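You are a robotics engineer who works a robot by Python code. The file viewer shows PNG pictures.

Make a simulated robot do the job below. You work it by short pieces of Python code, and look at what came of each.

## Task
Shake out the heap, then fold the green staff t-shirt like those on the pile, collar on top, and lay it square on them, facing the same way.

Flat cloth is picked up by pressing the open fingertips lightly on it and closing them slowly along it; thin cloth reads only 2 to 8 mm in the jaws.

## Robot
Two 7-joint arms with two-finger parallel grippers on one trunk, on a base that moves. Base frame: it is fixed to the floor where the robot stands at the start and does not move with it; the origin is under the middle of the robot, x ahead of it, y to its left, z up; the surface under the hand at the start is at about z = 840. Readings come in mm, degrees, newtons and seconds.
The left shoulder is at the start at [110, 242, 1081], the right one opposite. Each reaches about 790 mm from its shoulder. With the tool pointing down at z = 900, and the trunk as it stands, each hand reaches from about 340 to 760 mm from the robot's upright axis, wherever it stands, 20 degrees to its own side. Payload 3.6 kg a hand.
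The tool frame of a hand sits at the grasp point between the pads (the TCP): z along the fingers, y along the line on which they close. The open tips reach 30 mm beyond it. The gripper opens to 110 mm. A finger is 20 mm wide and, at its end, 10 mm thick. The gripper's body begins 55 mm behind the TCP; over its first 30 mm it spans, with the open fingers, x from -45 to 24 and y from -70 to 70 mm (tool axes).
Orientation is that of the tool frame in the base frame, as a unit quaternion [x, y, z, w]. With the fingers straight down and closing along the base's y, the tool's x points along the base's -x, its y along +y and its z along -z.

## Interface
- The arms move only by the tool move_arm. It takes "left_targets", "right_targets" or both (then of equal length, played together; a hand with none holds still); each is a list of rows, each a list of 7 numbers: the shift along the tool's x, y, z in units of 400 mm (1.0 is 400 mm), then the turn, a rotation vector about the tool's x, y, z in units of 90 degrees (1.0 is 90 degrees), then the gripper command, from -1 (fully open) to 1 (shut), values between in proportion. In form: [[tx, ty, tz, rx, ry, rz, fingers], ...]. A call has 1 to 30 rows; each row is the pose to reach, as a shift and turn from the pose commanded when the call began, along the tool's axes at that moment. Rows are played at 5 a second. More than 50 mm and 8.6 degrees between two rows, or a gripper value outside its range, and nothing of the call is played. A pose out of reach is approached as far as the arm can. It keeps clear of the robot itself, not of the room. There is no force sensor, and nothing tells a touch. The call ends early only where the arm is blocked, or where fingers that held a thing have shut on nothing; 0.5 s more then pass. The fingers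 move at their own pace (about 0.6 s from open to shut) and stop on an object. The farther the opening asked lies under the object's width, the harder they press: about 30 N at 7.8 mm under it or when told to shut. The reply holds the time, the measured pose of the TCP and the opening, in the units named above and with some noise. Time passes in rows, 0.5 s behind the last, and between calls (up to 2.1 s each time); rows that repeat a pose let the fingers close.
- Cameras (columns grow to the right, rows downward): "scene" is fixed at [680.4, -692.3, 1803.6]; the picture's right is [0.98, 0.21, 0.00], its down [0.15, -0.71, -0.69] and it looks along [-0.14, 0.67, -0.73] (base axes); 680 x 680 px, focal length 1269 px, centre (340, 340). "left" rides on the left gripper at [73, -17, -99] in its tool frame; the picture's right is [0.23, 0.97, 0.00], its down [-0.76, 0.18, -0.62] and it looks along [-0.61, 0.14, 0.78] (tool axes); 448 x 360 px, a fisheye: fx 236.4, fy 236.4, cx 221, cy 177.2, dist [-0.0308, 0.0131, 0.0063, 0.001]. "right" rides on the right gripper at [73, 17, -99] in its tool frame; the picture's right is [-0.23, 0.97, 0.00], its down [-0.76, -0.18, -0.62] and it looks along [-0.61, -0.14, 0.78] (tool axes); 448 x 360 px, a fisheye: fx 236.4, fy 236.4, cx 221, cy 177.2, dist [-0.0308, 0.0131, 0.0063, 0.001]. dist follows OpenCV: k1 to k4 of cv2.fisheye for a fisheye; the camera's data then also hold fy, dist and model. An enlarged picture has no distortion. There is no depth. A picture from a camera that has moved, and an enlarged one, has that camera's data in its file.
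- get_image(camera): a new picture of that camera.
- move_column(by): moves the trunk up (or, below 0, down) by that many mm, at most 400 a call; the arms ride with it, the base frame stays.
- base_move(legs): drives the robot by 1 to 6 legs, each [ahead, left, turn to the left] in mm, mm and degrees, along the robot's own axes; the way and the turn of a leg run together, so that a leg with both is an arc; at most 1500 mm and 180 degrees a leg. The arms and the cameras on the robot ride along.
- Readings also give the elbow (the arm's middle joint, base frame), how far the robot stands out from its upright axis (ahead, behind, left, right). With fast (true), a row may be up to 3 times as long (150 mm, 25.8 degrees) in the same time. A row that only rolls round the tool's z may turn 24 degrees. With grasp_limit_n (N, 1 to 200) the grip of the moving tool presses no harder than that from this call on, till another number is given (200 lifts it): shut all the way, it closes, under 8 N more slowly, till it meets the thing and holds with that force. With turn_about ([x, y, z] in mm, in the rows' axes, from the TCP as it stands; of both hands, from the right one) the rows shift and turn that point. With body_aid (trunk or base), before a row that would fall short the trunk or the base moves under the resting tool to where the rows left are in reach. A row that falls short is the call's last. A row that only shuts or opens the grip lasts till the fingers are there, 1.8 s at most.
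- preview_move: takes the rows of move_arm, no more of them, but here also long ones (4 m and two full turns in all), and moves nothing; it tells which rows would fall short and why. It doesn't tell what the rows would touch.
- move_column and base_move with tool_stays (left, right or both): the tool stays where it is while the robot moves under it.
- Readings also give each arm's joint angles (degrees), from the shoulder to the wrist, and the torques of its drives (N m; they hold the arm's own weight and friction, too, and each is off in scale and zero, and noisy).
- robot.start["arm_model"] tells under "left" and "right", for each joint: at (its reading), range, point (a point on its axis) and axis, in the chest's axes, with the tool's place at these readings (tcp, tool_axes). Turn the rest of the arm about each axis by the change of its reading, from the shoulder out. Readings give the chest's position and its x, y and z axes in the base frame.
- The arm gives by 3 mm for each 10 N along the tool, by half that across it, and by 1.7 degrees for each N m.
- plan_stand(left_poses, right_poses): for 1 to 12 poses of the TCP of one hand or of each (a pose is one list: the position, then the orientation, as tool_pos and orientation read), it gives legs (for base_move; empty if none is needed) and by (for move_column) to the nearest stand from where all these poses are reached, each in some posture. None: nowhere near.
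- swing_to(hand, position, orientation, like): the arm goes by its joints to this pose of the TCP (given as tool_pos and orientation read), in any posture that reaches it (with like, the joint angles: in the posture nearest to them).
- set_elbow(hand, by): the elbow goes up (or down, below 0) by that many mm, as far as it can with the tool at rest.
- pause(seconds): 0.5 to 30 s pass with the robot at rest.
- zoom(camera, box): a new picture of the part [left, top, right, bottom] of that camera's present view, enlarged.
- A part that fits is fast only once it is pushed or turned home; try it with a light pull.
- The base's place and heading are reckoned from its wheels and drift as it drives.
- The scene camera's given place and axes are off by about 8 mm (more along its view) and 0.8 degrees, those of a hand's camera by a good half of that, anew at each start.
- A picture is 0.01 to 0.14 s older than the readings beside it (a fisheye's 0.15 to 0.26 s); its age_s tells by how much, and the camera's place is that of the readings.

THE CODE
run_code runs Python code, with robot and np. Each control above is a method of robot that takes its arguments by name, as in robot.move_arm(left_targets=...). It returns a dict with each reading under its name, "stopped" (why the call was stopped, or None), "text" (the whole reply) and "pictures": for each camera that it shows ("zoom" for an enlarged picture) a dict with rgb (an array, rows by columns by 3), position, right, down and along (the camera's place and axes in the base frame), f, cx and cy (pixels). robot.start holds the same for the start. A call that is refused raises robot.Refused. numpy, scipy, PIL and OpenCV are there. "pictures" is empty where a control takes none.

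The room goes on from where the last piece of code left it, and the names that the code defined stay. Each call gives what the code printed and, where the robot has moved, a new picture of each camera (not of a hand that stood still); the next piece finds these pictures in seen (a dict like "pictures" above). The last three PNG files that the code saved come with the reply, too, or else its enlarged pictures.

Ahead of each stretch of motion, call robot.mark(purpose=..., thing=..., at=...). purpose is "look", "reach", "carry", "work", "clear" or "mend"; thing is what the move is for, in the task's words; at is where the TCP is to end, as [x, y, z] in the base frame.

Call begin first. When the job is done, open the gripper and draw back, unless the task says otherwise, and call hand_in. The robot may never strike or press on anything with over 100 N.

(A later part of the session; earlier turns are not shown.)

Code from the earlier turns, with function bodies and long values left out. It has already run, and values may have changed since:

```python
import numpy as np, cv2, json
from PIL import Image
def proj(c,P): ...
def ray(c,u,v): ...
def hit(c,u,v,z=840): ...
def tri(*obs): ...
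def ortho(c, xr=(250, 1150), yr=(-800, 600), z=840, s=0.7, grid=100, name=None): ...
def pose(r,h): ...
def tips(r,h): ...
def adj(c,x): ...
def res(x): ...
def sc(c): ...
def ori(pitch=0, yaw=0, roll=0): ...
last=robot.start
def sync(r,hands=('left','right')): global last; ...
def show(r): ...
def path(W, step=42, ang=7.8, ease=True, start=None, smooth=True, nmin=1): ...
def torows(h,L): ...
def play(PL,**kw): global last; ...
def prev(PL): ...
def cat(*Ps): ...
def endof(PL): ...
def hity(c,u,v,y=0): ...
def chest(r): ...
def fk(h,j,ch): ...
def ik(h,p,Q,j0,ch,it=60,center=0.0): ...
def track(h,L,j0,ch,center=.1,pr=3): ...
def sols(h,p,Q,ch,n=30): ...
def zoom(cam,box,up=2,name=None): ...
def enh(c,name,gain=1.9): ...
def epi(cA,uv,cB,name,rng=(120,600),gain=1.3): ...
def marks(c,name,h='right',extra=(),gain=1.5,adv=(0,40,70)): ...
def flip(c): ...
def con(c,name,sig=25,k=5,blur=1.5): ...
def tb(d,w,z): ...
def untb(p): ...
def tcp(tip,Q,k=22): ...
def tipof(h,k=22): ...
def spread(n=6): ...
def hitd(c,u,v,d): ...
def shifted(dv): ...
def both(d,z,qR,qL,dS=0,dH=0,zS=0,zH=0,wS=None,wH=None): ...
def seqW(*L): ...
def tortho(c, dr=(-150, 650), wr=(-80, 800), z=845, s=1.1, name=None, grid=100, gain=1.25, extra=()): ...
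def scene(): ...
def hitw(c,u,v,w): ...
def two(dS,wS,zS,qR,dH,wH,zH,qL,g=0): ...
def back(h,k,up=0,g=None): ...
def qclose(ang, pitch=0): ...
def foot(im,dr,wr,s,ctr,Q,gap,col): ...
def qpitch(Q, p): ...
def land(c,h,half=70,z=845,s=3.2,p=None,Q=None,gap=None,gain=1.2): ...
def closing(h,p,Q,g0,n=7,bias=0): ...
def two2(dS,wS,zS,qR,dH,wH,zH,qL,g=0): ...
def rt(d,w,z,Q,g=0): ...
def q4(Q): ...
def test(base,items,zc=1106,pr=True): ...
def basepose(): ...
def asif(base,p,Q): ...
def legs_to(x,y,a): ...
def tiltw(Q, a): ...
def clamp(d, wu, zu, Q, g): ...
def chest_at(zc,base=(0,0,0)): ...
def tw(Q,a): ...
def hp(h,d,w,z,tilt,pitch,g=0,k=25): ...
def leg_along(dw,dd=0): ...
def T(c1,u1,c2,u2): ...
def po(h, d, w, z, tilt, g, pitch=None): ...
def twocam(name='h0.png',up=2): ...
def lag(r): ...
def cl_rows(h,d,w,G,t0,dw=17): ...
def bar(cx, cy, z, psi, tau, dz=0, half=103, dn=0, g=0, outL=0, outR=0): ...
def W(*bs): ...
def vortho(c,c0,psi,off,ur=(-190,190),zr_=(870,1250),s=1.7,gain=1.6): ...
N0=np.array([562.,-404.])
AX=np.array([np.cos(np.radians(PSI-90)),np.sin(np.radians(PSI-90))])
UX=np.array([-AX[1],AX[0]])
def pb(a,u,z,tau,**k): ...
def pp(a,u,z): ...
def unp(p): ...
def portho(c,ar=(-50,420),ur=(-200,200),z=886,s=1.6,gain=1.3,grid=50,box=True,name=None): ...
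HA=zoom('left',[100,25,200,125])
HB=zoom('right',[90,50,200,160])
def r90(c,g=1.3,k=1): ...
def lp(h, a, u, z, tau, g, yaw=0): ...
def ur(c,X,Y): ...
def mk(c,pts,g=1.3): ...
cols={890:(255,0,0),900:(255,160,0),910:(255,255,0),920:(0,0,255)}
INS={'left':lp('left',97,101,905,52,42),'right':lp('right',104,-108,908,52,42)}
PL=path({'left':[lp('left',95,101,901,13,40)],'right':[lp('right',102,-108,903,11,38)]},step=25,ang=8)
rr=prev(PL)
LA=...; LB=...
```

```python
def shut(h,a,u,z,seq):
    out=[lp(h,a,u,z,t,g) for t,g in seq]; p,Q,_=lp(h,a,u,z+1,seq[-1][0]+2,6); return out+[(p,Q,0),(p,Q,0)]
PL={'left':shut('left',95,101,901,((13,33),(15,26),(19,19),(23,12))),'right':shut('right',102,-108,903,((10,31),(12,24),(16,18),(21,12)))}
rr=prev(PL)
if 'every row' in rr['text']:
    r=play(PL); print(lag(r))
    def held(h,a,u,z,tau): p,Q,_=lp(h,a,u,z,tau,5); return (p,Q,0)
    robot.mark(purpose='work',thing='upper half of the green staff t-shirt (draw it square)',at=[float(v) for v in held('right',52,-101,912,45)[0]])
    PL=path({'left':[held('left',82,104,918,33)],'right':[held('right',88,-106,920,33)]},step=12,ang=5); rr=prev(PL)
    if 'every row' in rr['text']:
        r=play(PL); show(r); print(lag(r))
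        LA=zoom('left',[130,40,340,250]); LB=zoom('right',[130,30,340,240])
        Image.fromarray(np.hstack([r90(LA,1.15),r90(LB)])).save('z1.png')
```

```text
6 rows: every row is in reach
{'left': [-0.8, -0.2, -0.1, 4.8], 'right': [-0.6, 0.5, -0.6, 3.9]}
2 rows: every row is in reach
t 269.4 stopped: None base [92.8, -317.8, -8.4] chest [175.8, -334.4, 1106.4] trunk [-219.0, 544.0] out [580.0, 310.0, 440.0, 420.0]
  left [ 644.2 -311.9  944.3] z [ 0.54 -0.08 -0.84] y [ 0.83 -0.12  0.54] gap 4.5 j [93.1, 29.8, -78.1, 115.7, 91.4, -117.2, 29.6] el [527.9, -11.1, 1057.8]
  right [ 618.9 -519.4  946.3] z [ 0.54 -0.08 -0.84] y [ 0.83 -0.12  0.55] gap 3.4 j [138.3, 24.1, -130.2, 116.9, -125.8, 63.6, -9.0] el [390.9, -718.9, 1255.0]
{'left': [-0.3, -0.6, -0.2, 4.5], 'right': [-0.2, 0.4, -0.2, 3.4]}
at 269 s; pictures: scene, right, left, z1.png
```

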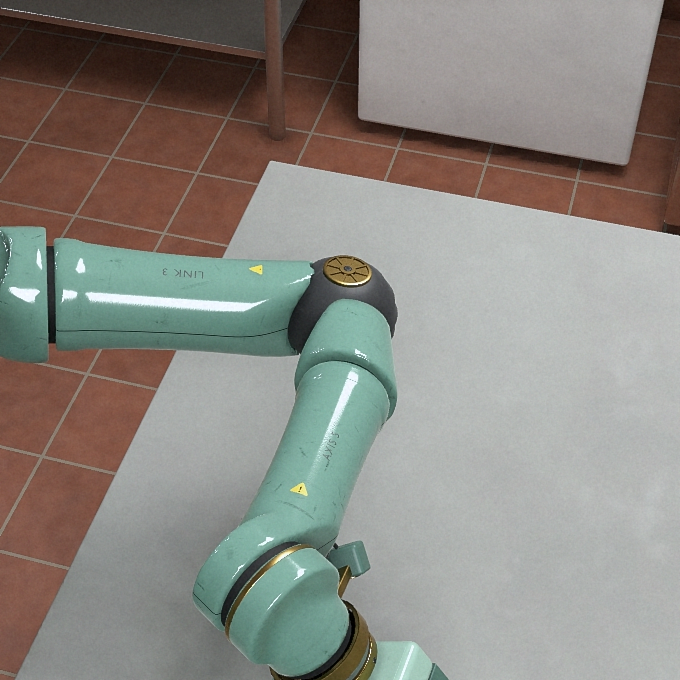

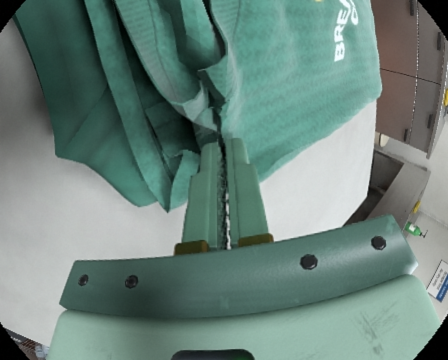

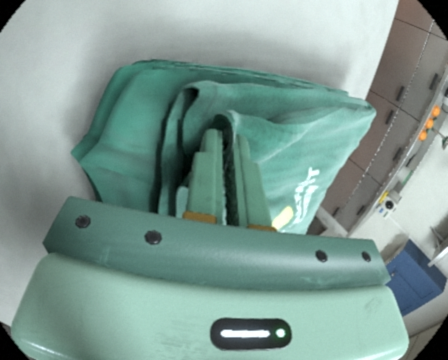

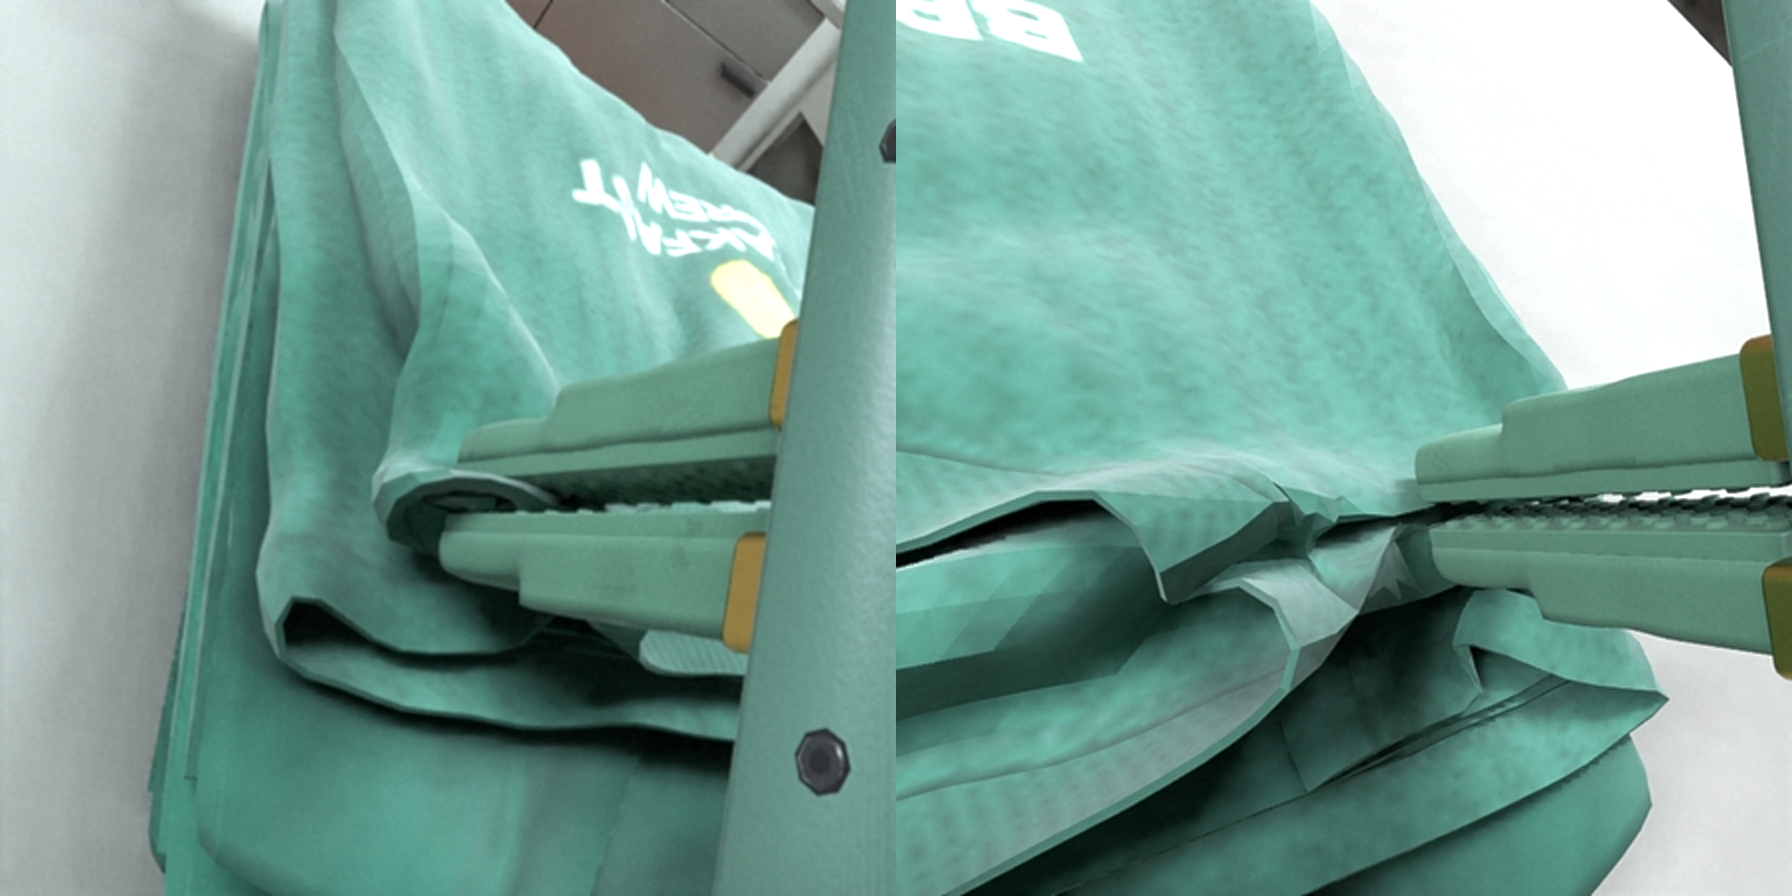

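```python
PE=zoom('left',[200,70,390,240]); PF=zoom('right',[230,0,400,150])
Image.fromarray(np.hstack([r90(PE,1.1),r90(PF,1.1)])).save('z1.png')
Image.fromarray(np.hstack([portho(c,ar=(60,420),z=920,gain=1.1) for c in(PE,PF)])).save('o1.png')
print([np.round(unp(c['position'])) for c in(PE,PF)])
```

```text
[array([   0.,  176., 1018.]), array([  34.,  -32., 1039.])]
at 272 s; pictures: z1.png, o1.png
```

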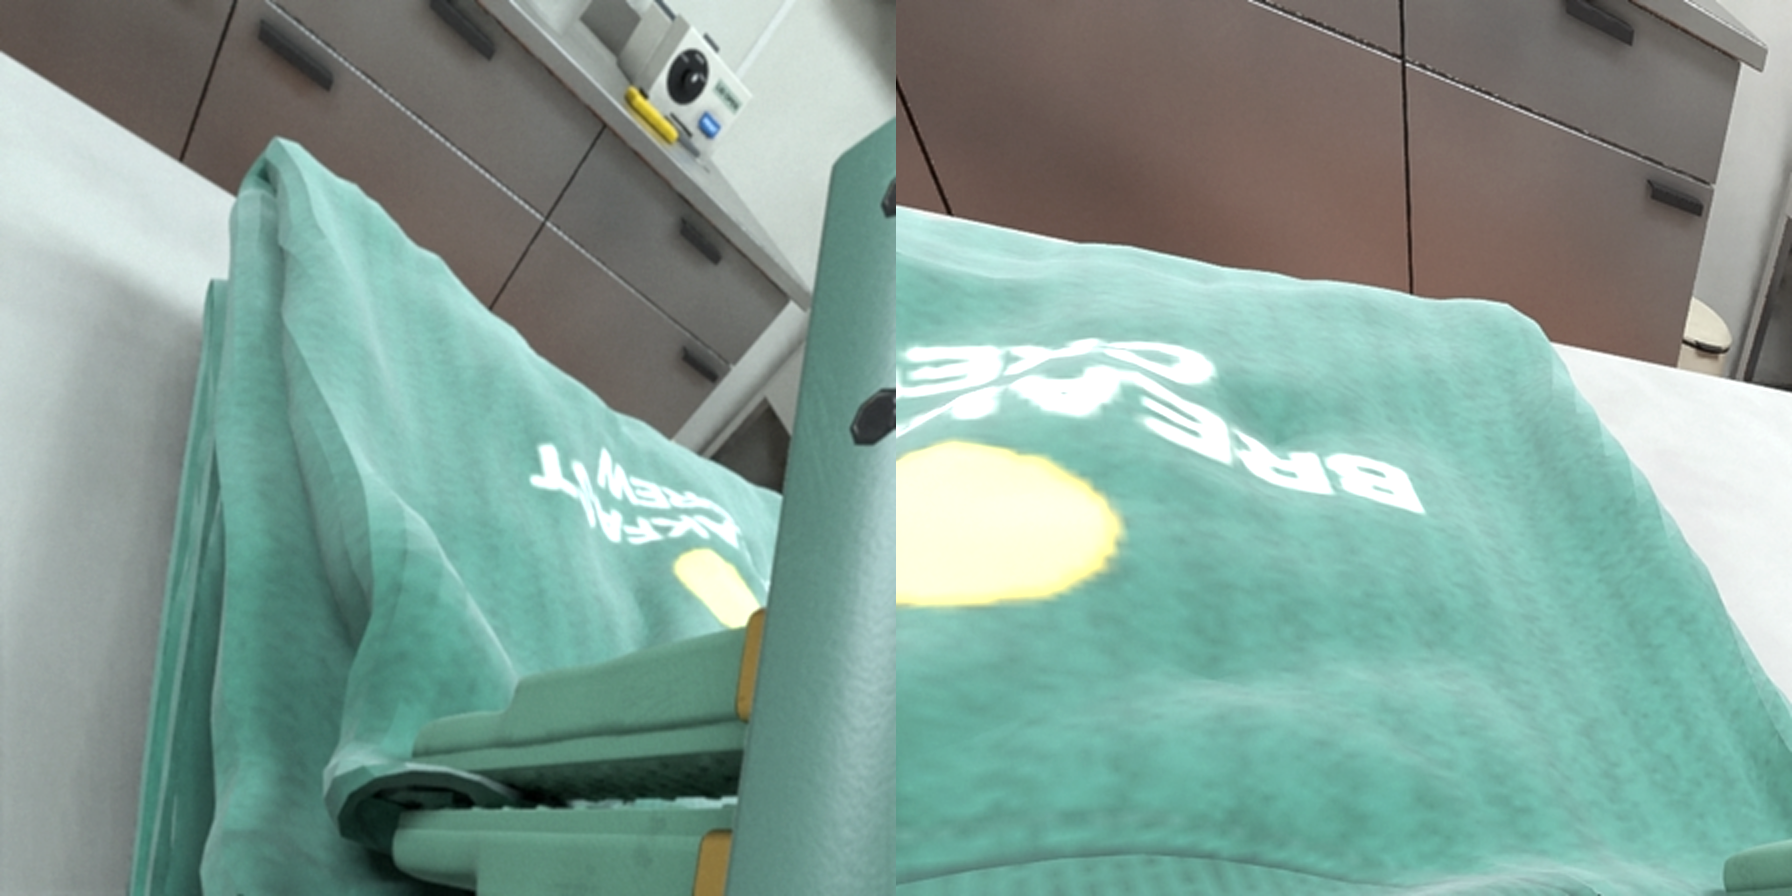

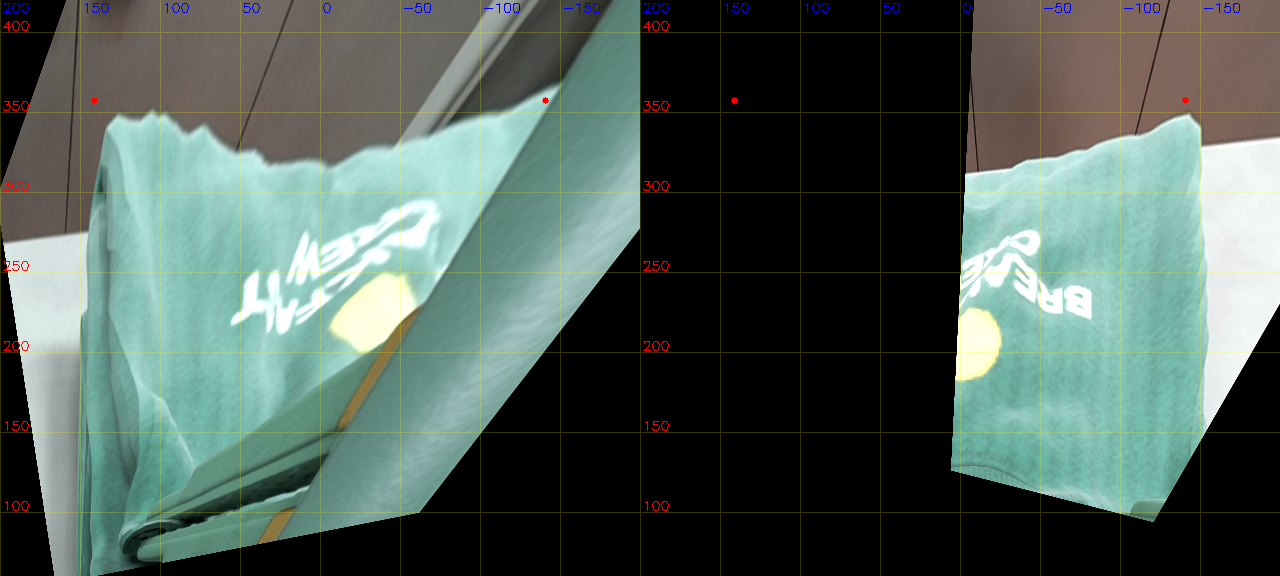

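```python
PL=path({'left':[held('left',62,111,920,42),held('left',53,114,907,46)],'right':[held('right',68,-103,922,42),held('right',58,-102,909,46)]},step=10,ang=5); rr=prev(PL)
if 'every row' in rr['text']:
    r=play(PL); show(r); print(lag(r))
    LA=zoom('left',[90,30,370,290]); LB=zoom('right',[90,0,380,280])
    Image.fromarray(np.hstack([r90(LA,1.15),r90(LB)])).save('z1.png')
    Image.fromarray(np.hstack([portho(c,ar=(-30,420),z=920,gain=1.1) for c in(LA,LB)])).save('o1.png')
    print([np.round(unp(c['position'])) for c in(LA,LB)])
```

```text
6 rows: every row is in reach
t 275.5 stopped: None base [92.8, -317.8, -8.4] chest [175.8, -334.4, 1105.9] trunk [-219.0, 544.0] out [540.0, 310.0, 450.0, 400.0]
  left [ 610.9 -296.3  930.4] z [ 0.71 -0.1  -0.69] y [ 0.69 -0.1   0.72] gap 4.5 j [88.4, 33.5, -83.3, 130.5, 75.4, -122.6, 41.5] el [517.1, 9.0, 1034.0]
  right [ 584.6 -510.8  930.9] z [ 0.71 -0.11 -0.7 ] y [ 0.69 -0.11  0.72] gap 3.4 j [138.1, 20.1, -134.7, 130.5, -154.5, 75.0, 14.5] el [400.9, -701.1, 1256.0]
{'left': [-0.9, -0.1, 0.8, 4.5], 'right': [0.1, -0.2, -0.7, 3.4]}
[array([-51., 186., 986.]), array([ -21.,  -29., 1012.])]
at 276 s; pictures: scene, right, left, z1.png, o1.png
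```

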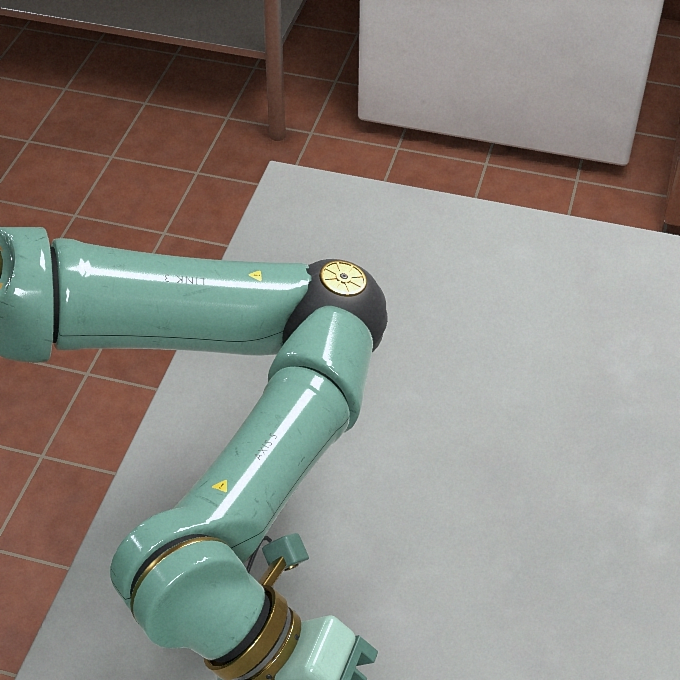

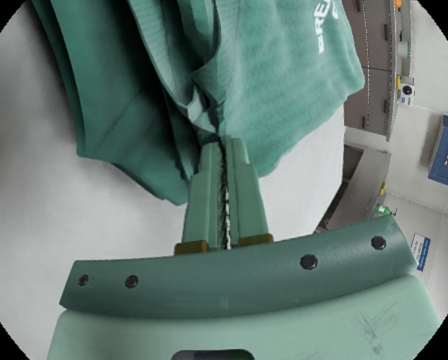

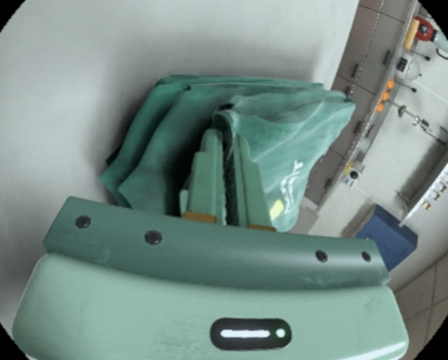

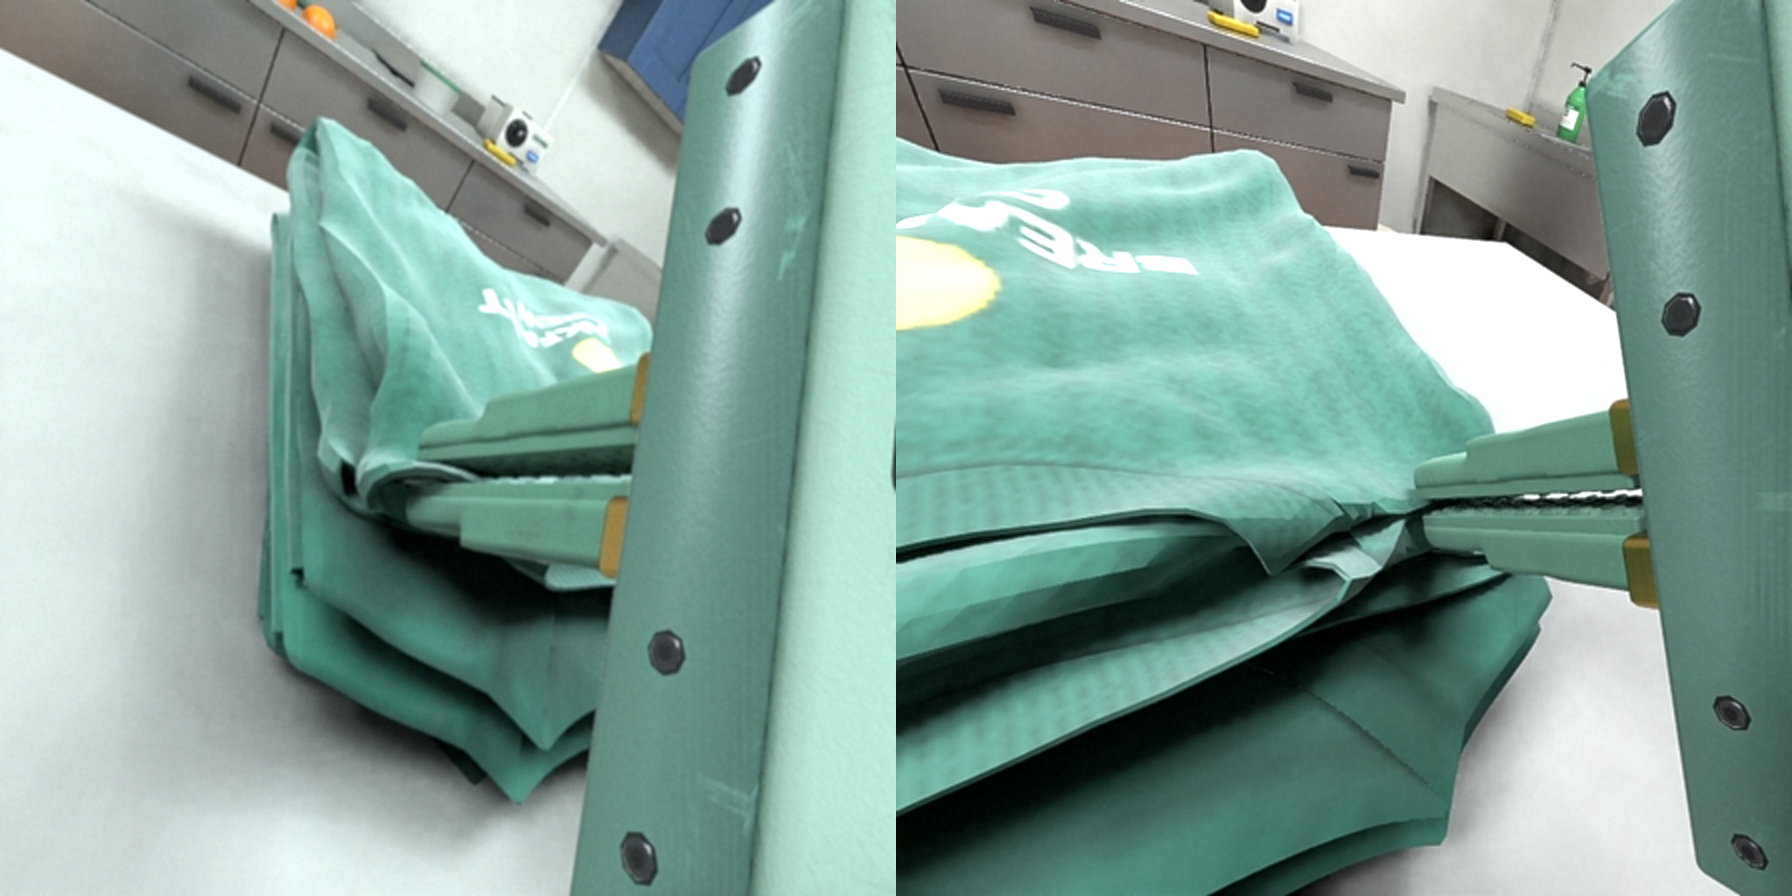

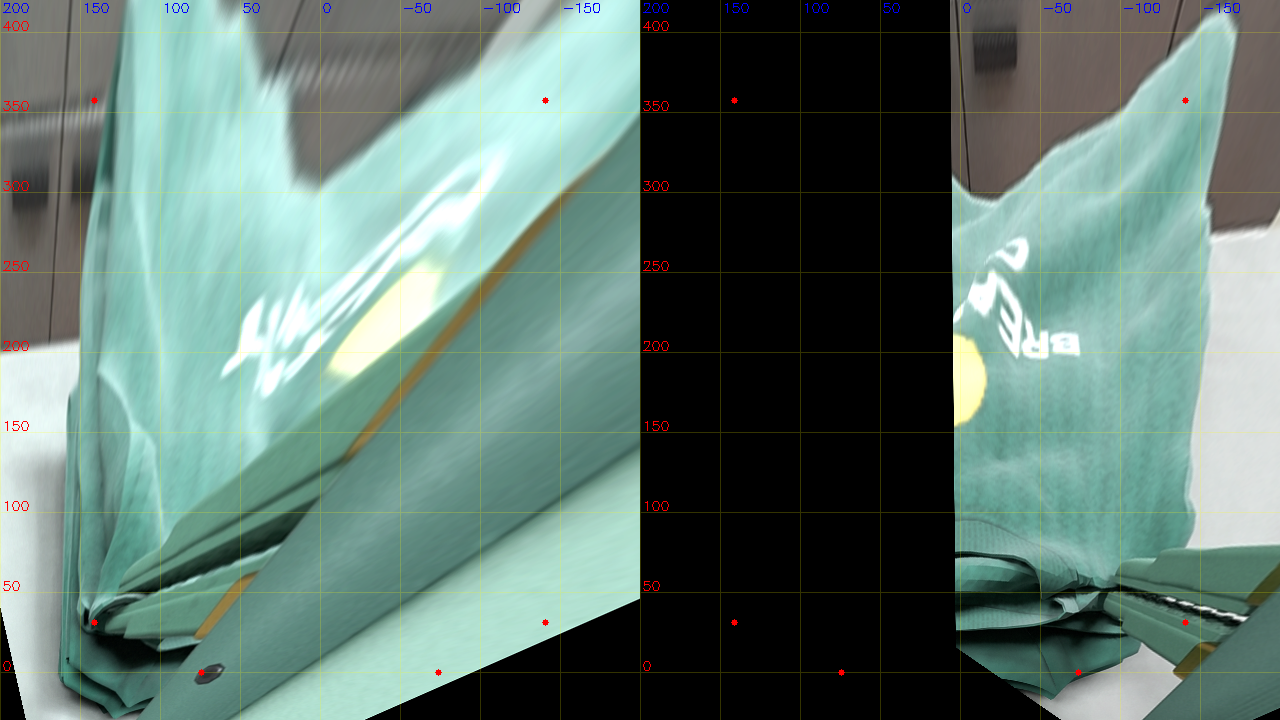

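```python
HOV=pb(110,4,1030,10,g=60)
robot.mark(purpose='clear',thing='green staff t-shirt',at=[float(v) for v in HOV['right'][0]])
PL1={'left':[lp('left',a,114,z,46,g) for a,z,g in((53,906,16),(52,905,30),(40,903,32),(25,902,32),(8,903,32))],
     'right':[lp('right',a,-102,z,46,g) for a,z,g in((58,908,16),(57,907,30),(45,905,32),(28,904,32),(8,905,32))]}
st={h:list(PL1[h][-1]) for h in PL1}
PL2=path(W(pb(0,5,950,38,g=40,half=107),pb(45,4,1005,22,g=50,half=105),HOV),step=36,ang=7,start=st)
PL={h:PL1[h]+PL2[h] for h in PL1}; rr=prev(PL)
if 'every row' in rr['text']:
    r=play(PL); show(r)
    PE=zoom('left',[60,20,400,300]); PF=zoom('right',[60,0,400,280])
    Image.fromarray(np.hstack([portho(c,ar=(-40,420),z=905,gain=1.2) for c in(PE,PF)])).save('o1.png')
    HA=zoom('left',[80,25,200,145]); HB=zoom('right',[70,50,200,180])
    Image.fromarray(np.hstack([r90(HA),r90(HB)])).save('z1.png')
    print([np.round(unp(c['position'])) for c in(PE,PF)])
```

```text
12 rows: every row is in reach
t 278.7 stopped: None base [92.8, -317.8, -8.4] chest [176.4, -334.6, 1105.1] trunk [-219.0, 544.0] out [630.0, 310.0, 400.0, 400.0]
  left [ 681.  -313.9 1060.1] z [ 0.17 -0.03 -0.98] y [ 0.97 -0.15  0.17] gap 60.5 j [109.8, 20.4, -72.0, 82.6, 134.5, -134.5, 20.7] el [538.9, -60.9, 1144.0]
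  right [ 650.2 -517.6 1058.9] z [ 0.17 -0.02 -0.98] y [ 0.97 -0.15  0.18] gap 60.5 j [142.3, 19.1, -121.9, 84.3, -84.7, 87.2, -62.3] el [388.9, -691.1, 1279.2]
[array([  71.,  180., 1154.]), array([ 104.,  -26., 1160.])]
at 279 s; pictures: scene, right, left, o1.png, z1.png
```

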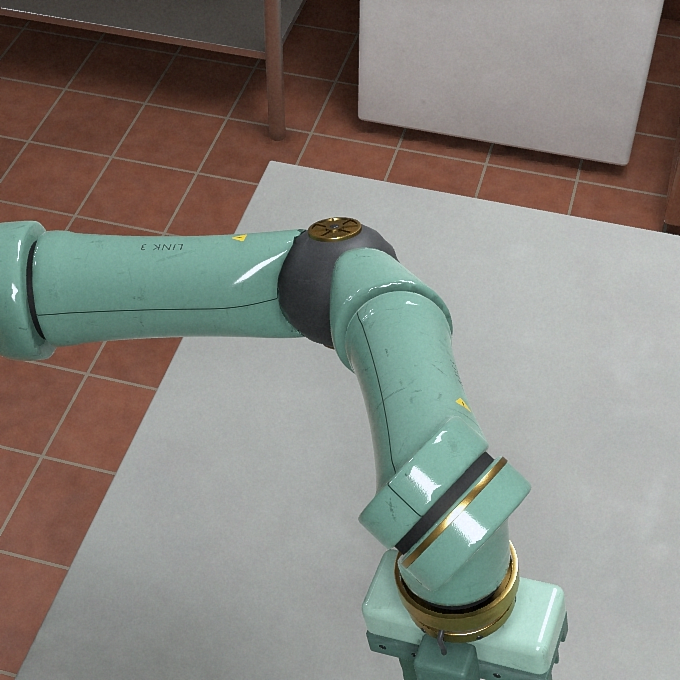

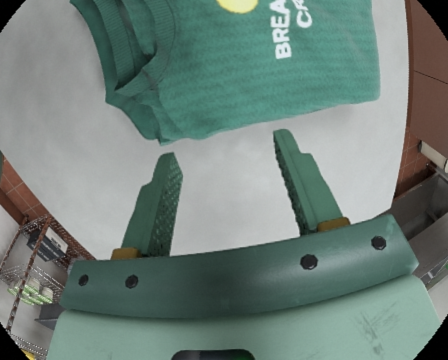

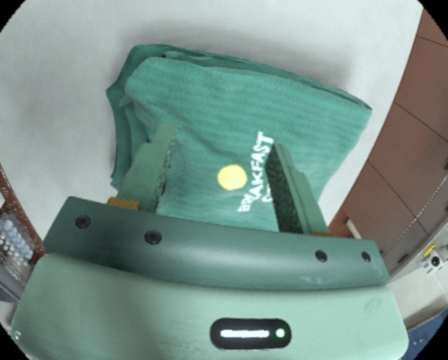

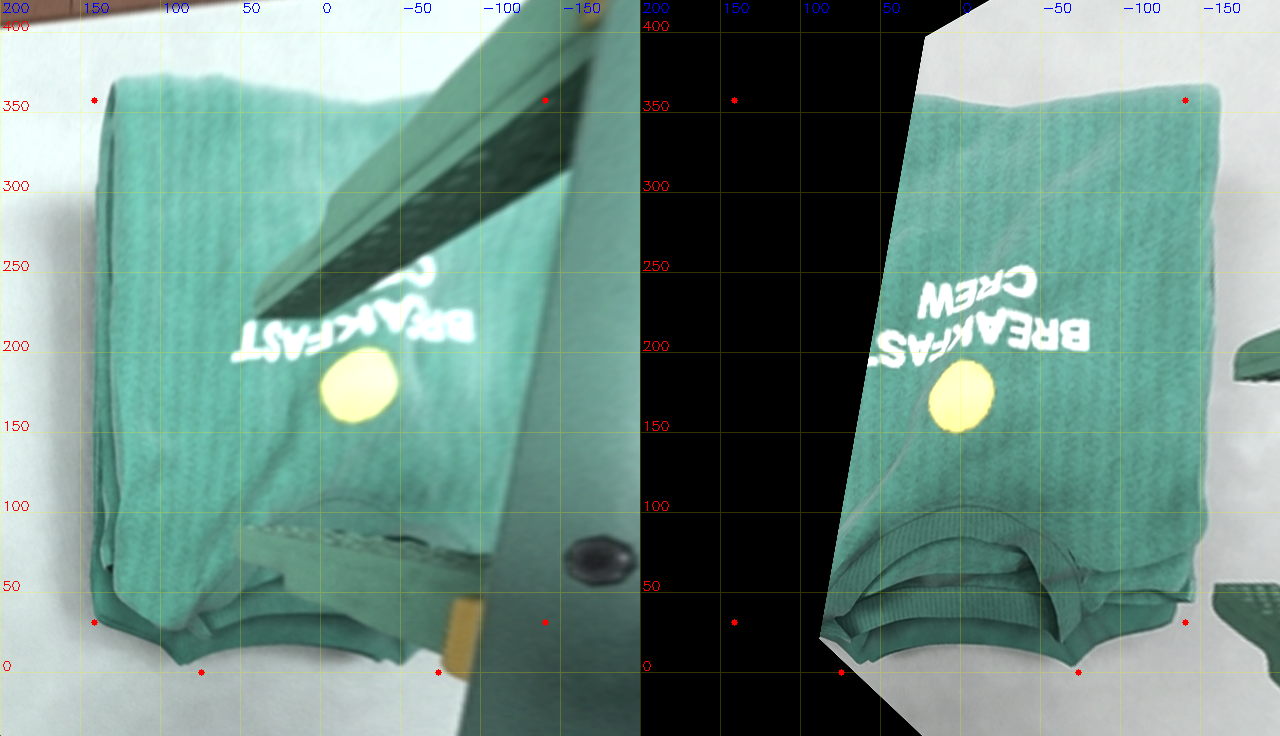

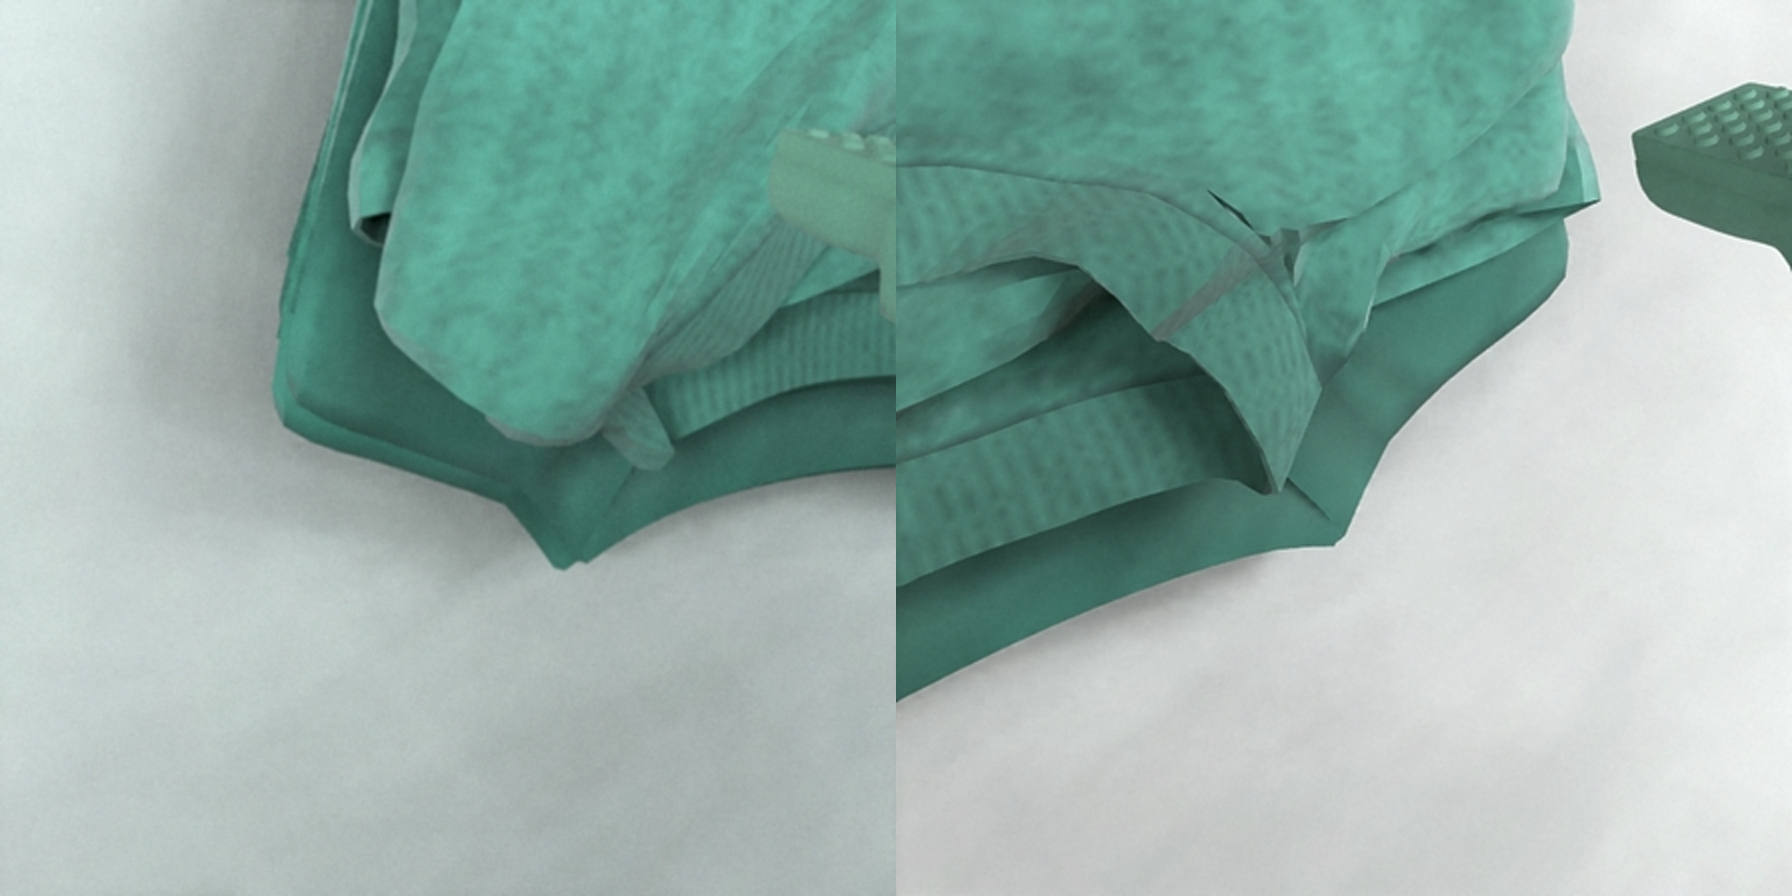

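```python
def mosaic(cam,boxes): return [zoom(cam,b,up=1) for b in boxes]
ML=mosaic('left',[[x,y,x+100,y+100] for x in(95,180,265) for y in(40,125)]); MR=mosaic('right',[[x,y,x+100,y+100] for x in(85,180,275) for y in(0,60)])
def planeim(cs,z,ar,ur,s):
    Wd=int((ur[1]-ur[0])*s); Hh=int((ar[1]-ar[0])*s)
    U,A=np.meshgrid(ur[1]-(np.arange(Wd)+.5)/s,ar[1]-(np.arange(Hh)+.5)/s)
    P=np.concatenate([N0+A[...,None]*AX+U[...,None]*UX,np.full(A.shape+(1,),float(z))],-1)
    out=np.zeros(A.shape,np.float32); best=np.full(A.shape,1e9)
    for c in cs:
        uv=proj(c,P).astype(np.float32); n=c['rgb'].shape[0]
        d=np.maximum(abs(uv[...,0]-n/2),abs(uv[...,1]-n/2)); g=cv2.remap(c['hp'],uv[...,0],uv[...,1],cv2.INTER_LINEAR)
        m=(d<n/2-2)&(d<best); out[m]=g[m]; best[m]=d[m]
    return out,best<1e8
for c in ML+MR:
    g=np.log(c['rgb'].astype(np.float32).mean(-1)+5); c['hp']=np.clip(cv2.GaussianBlur(g,(0,0),2)-cv2.GaussianBlur(g,(0,0),10),-.05,.05)
ar=(0,380); ur_=(-170,140); s=1.0; zs_=np.arange(885,956,1.5); best=None
def sweep(da):
    S=[]
    for z in zs_:
        a,ma=planeim(ML,z,(ar[0]+da,ar[1]+da),ur_,s); b,mb=planeim(MR,z,ar,ur_,s)
        f=lambda x:cv2.GaussianBlur(x,(0,0),7)
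        S.append(f(a*b)/np.sqrt(f(a*a)*f(b*b)+1e-12)*(ma&mb))
    return np.array(S)
res={da:sweep(da) for da in(6,8,9,10,12)}
for da,S in res.items(): print(da,np.round(np.mean(np.sort(S.max(0).ravel())[-30000:]),3))
S=max(res.values(),key=lambda S:np.mean(np.sort(S.max(0).ravel())[-30000:])); Z=zs_[S.argmax(0)]; C=S.max(0)
print('     '+' '.join(f'{u:4d}' for u in range(80,-161,-20)))
for a in range(350,20,-20):
    print(f'{a:4d} '+' '.join((f'{Z[ar[1]-a,ur_[1]-u]:4.0f}' if C[ar[1]-a,ur_[1]-u]>.45 else '   .') for u in range(80,-161,-20)))
```

```text
6 0.471
8 0.43
9 0.421
10 0.413
12 0.402
       80   60   40   20    0  -20  -40  -60  -80 -100 -120 -140 -160
 350    .    .    .    .    .  896  922  914    .    .    .    .  906
 330    .    .    .    .    .    .  933    .    .    .    .    .  903
 310    .    .    .    .    .    .    .    .    .    .    .    .    .
 290    .    .    .    .    .    .    .    .    .    .    .    .    .
 270    .    .    .    .    .    .    .    .    .    .    .  886    .
 250    .    .    .    .    .    .    .    .    .    .  888  885    .
 230    .    .    .    .    .    .  909    .  920    .  904    .    .
 210    .    .    .    .    .    .    .    .  921    .    .  886    .
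 190    .    .    .    .    .    .    .  910  946    .    .    .    .
 170    .    .    .    .    .  933    .    .  932    .    .    .    .
 150    .    .    .    .    .  936    .    .  908    .    .  890    .
 130    .    .    .    .    .    .    .    .  909    .  906    .    .
 110    .    .    .    .    .    .    .    .    .    .    .  885    .
  90    .    .    .    .    .    .    .    .    .    .    .    .    .
  70    .    .    .    .    .    .    .    .    .    .    .    .    .
  50    .    .    .    .    .    .    .    .    .    .    .    .  885
  30    .    .    .  885  885  891  885    .    .    .    .    .    .
at 279 s; pictures: 482_zoom.png, 483_zoom.png, 484_zoom.png
```

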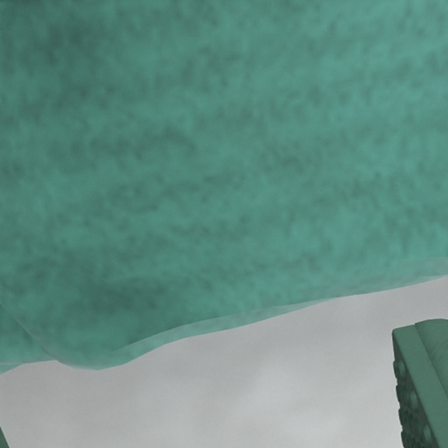

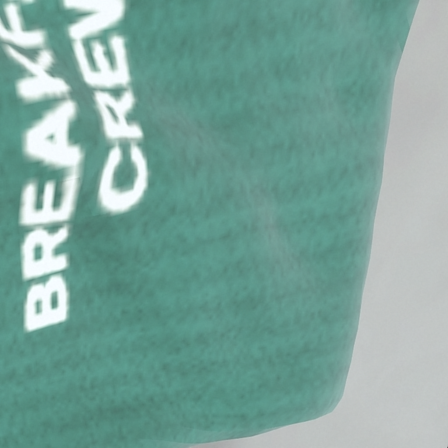

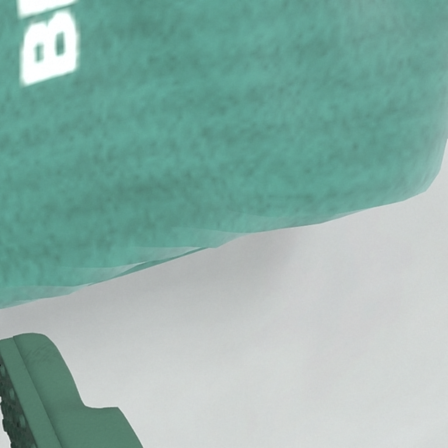

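```python
YL,YR=-22,14
PRE={'left':lp('left',-6,76,903,52,38,YL),'right':lp('right',-6,-58,903,52,38,YR)}
PL=path({'left':[lp('left',5,92,975,34,48,YL/2),PRE['left']],'right':[lp('right',5,-80,975,34,48,YR/2),PRE['right']]},step=40,ang=7); rr=prev(PL)
st={h:list(PRE[h]) for h in PRE}
P2=path({'left':[lp('left',36,70,900,52,38,YL),lp('left',-25,76,900,50,38,YL)],'right':[lp('right',38,-56,900,52,38,YR),lp('right',-25,-62,900,50,38,YR)]},start=st,step=20)
r2=prev({h:PL[h]+P2[h] for h in PL})
ch=(np.array(last['chest position']),np.array(last['chest axes']).T)
for h in PL: track(h,PL[h]+P2[h],last[h+'_joint angles'],ch,pr=4)
```

```text
8 rows: right hand would fall short: row 8 (row 8: joint 5 at its end (1 is at the shoulder); short by 10.0 mm and 2.0 degrees; another posture of the arm reaches the last pose; with body_aid the robot looks for a place from which the rows are in reach)
15 rows: left hand would fall short: row 15 (row 15: joint 4 at its end (1 is at the shoulder); short by 4.0 mm and 0.0 degrees; the last pose is in reach with the trunk moved by 50.0 mm; with body_aid the robot looks for a place from which the rows are in reach)
right hand would fall short: row 8, 9, 10, 11, 12, 13, 14, 15 (row 8: joint 5 at its end (1 is at the shoulder); short by 10.0 mm and 2.0 degrees; the last pose is in reach with the trunk moved by 50.0 mm; with body_aid the robot looks for a place from which the rows are in reach)
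0 [ 665. -314. 1057.] [ 113.   24.  -78.   90.  131. -125.   19.] 0.0 0.0 el [ 534.  -43. 1157.]
4 [ 576. -315. 1002.] [ 110.   34.  -86.  132.   97. -107.   29.] 0.0 0.0 el [ 522.   12. 1136.]
8 [ 565. -324.  936.] [  92.   38.  -91.  140.   58. -100.   23.] 0.0 0.0 el [ 512.   32. 1050.]
12 [ 564. -326.  934.] [  90.   38.  -89.  140.   60. -102.   22.] 0.0 0.0 el [ 511.   28. 1042.]
14 [ 539. -320.  934.] [  91.   37.  -90.  144.   63. -107.   28.] 2.3 0.3 el [ 513.   25. 1043.]
0 [ 635. -513. 1057.] [ 139.   24. -114.   92.  -95.   90.  -56.] 0.0 0.0 el [ 389. -713. 1265.]
4 [ 552. -479. 1002.] [ 134.   32. -109.  132. -136.   86.  -18.] 0.0 0.0 el [ 382. -752. 1233.]
8 [ 544. -462.  936.] [ 145.   11. -139.  140. -164.   73.   27.] 14.5 3.8 el [ 395. -652. 1293.]
12 [ 544. -464.  934.] [ 143.   13. -138.  139. -164.   74.   24.] 9.2 2.4 el [ 399. -664. 1283.]
14 [ 517. -463.  934.] [ 144.   12. -136.  144. -164.   78.   25.] 9.8 2.9 el [ 397. -657. 1288.]
at 279 s; pictures: scene
```

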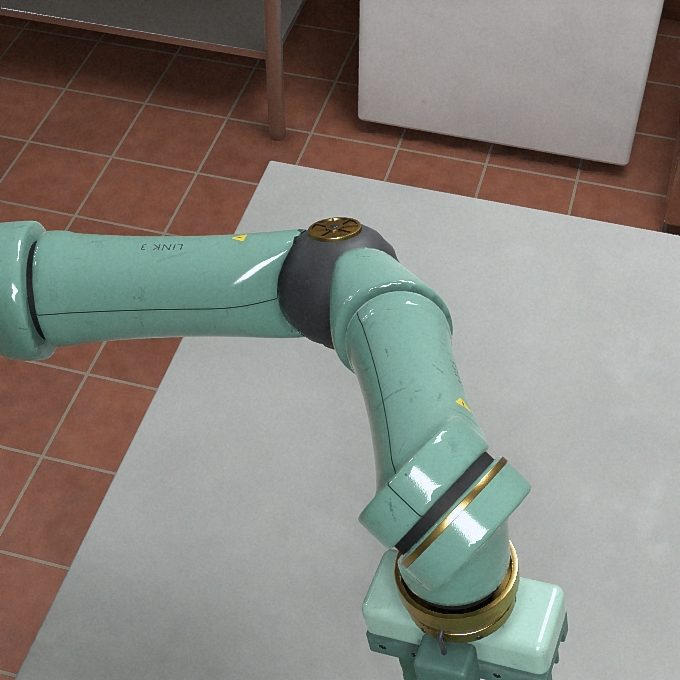

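```python
TA=38
PRE={'left':lp('left',0,76,899,TA,40,YL),'right':lp('right',0,-58,899,TA,40,YR)}
PL=path({'left':[lp('left',8,90,965,28,48,YL*.6),PRE['left']],'right':[lp('right',8,-76,965,28,48,YR*.6),PRE['right']]},step=36,ang=7); rr=prev(PL)
st={h:list(PRE[h]) for h in PRE}
P2=path({'left':[lp('left',30,70,898,TA,40,YL),lp('left',-20,76,900,TA,40,YL)],'right':[lp('right',30,-56,898,TA,40,YR),lp('right',-20,-62,900,TA,40,YR)]},start=st,step=20)
r2=prev({h:PL[h]+P2[h] for h in PL})
if 'every row' in rr['text'] and 'every row' in r2['text']:
    robot.mark(purpose='reach',thing='collar of the green staff t-shirt',at=[float(v) for v in PRE['right'][0]])
    r=play(PL); show(r); print(lag(r))
    LA=zoom('left',[140,50,320,230]); LB=zoom('right',[140,40,320,220])
    Image.fromarray(np.hstack([r90(LA,1.2),r90(LB)])).save('z1.png')
```

```text
7 rows: every row is in reach
13 rows: every row is in reach
t 280.8 stopped: None base [92.8, -317.8, -8.4] chest [175.7, -334.2, 1106.3] trunk [-219.0, 544.0] out [520.0, 310.0, 450.0, 400.0]
  left [ 569.7 -327.2  935.4] z [ 0.53 -0.31 -0.79] y [ 0.68 -0.4   0.62] gap 41.4 j [76.1, 31.2, -66.4, 133.1, 82.6, -119.9, 14.3] el [502.9, 0.8, 983.7]
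  right [ 549.6 -460.9  934.4] z [ 0.61  0.06 -0.79] y [0.79 0.07 0.61] gap 41.4 j [138.4, 20.4, -128.4, 133.0, -143.7, 66.3, 4.1] el [399.2, -700.0, 1259.9]
{'left': [-1.3, 0.3, 0.4, 41.4], 'right': [-1.0, 0.7, -0.6, 41.4]}
at 281 s; pictures: scene, right, left, z1.png
```

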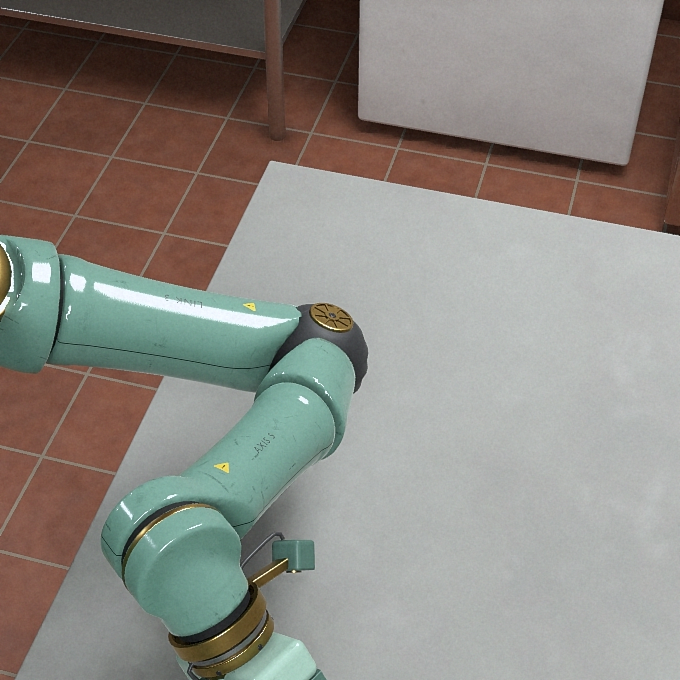

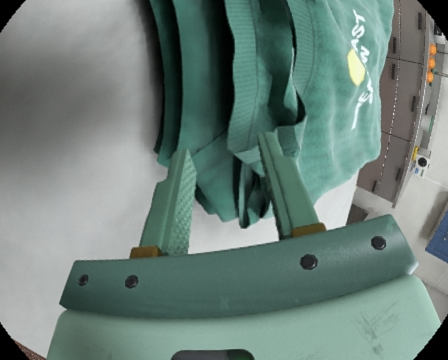

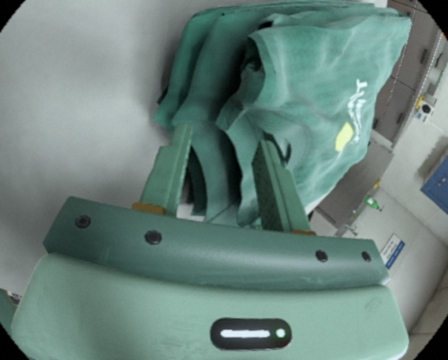

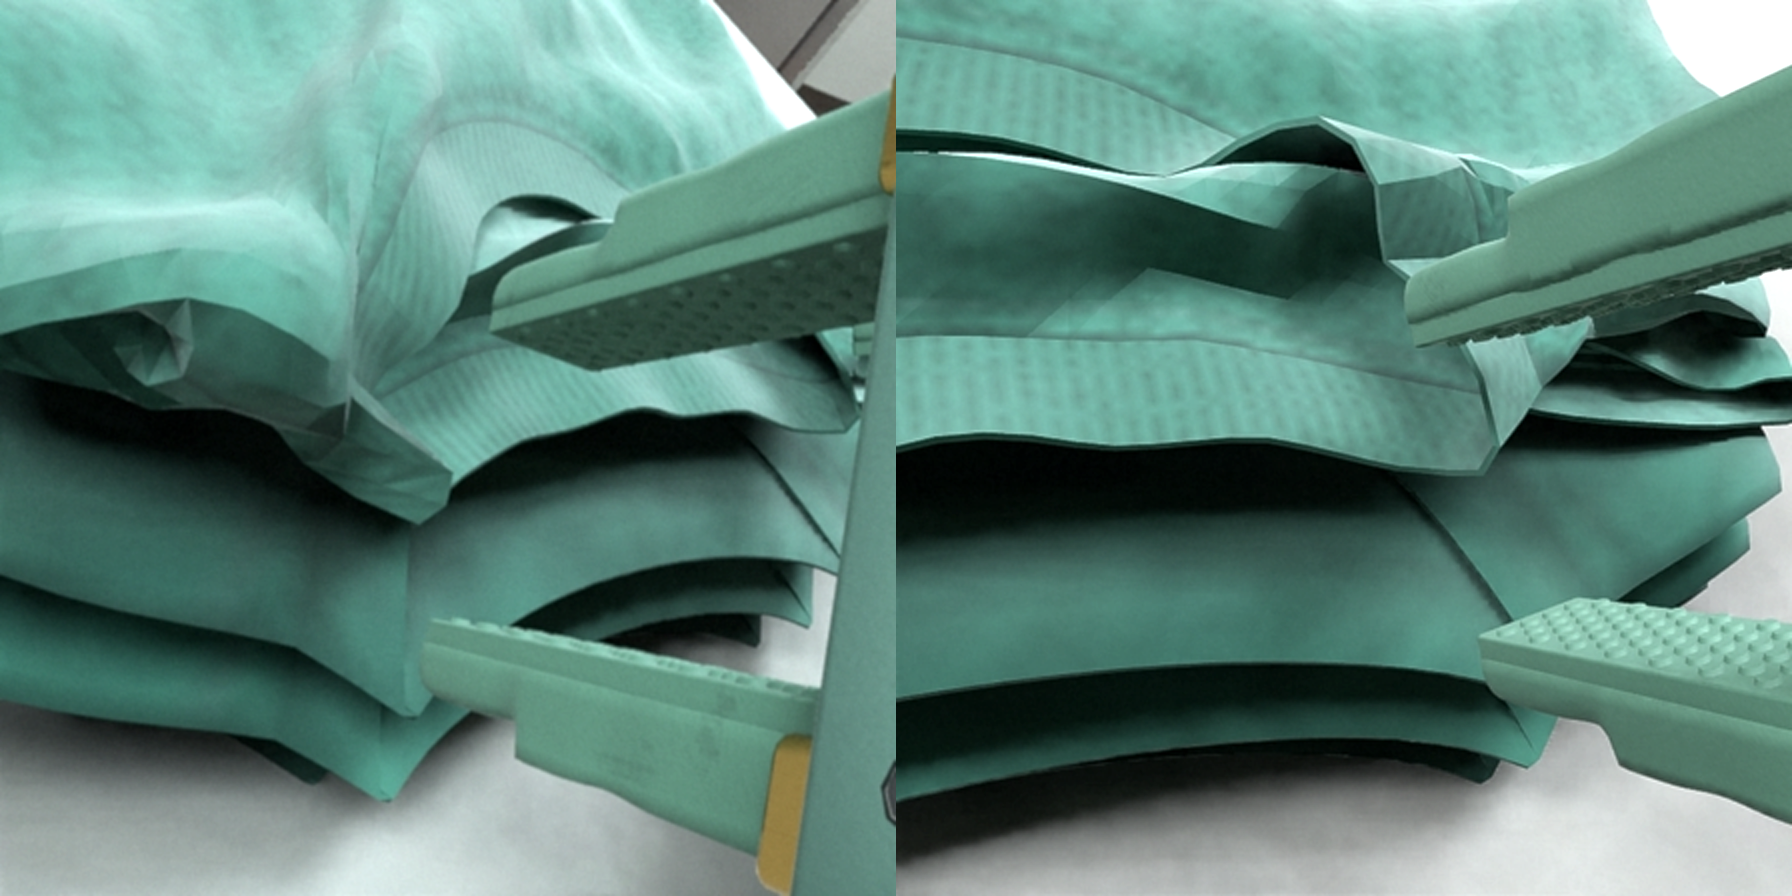

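```python
for nm,A,a,B,b in [('R neck tip',HB,(382,490),LB,(590,472)),('R band kink',HB,(262,340),LB,(490,262)),('R seam',HB,(425,390),LB,(648,385)),('R pile neck',HB,(437,543),LB,(650,680)),('R pile front band',HB,(392,480),LB,(568,545)),('R back band base',HB,(312,380),LB,(500,370)),
                   ('L neck tip',HA,(668,465),LA,(450,475)),('L back band',HA,(678,437),LA,(420,520)),('L seam',HA,(605,428),LA,(348,415)),('L pile neck',HA,(583,560),LA,(413,715)),('L 2nd neck',HA,(562,568),LA,(385,798))]:
    p,e=tri(ur(A,*a),ur(B,*b)); print(nm,np.round(unp(p)),np.round(e[0],1))
cols={880:(255,255,255),890:(255,0,0),900:(255,160,0),910:(255,255,0),920:(0,0,255)}
Image.fromarray(np.hstack([mk(LA,[(22,70,z,cols[z]) for z in cols]+[(0,76,899,(0,255,0))],1.2),mk(LB,[(20,-62,z,cols[z]) for z in cols]+[(0,-58,899,(0,255,0))])])).save('z1.png')
```

```text
R neck tip [ 20. -62. 909.] 1.0
R band kink [ 58. -50. 920.] 0.1
R seam [ 35. -74. 915.] 0.0
R pile neck [ -5. -74. 883.] 0.2
R pile front band [ 17. -64. 893.] 3.3
R back band base [ 45. -55. 907.] 2.5
L neck tip [ 22.  71. 907.] 1.3
L back band [ 25.  63. 890.] 2.6
L seam [ 31.  87. 911.] 1.6
L pile neck [ -2.  72. 875.] 1.1
L 2nd neck [ -9.  70. 855.] 1.4
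at 281 s; pictures: z1.png
```

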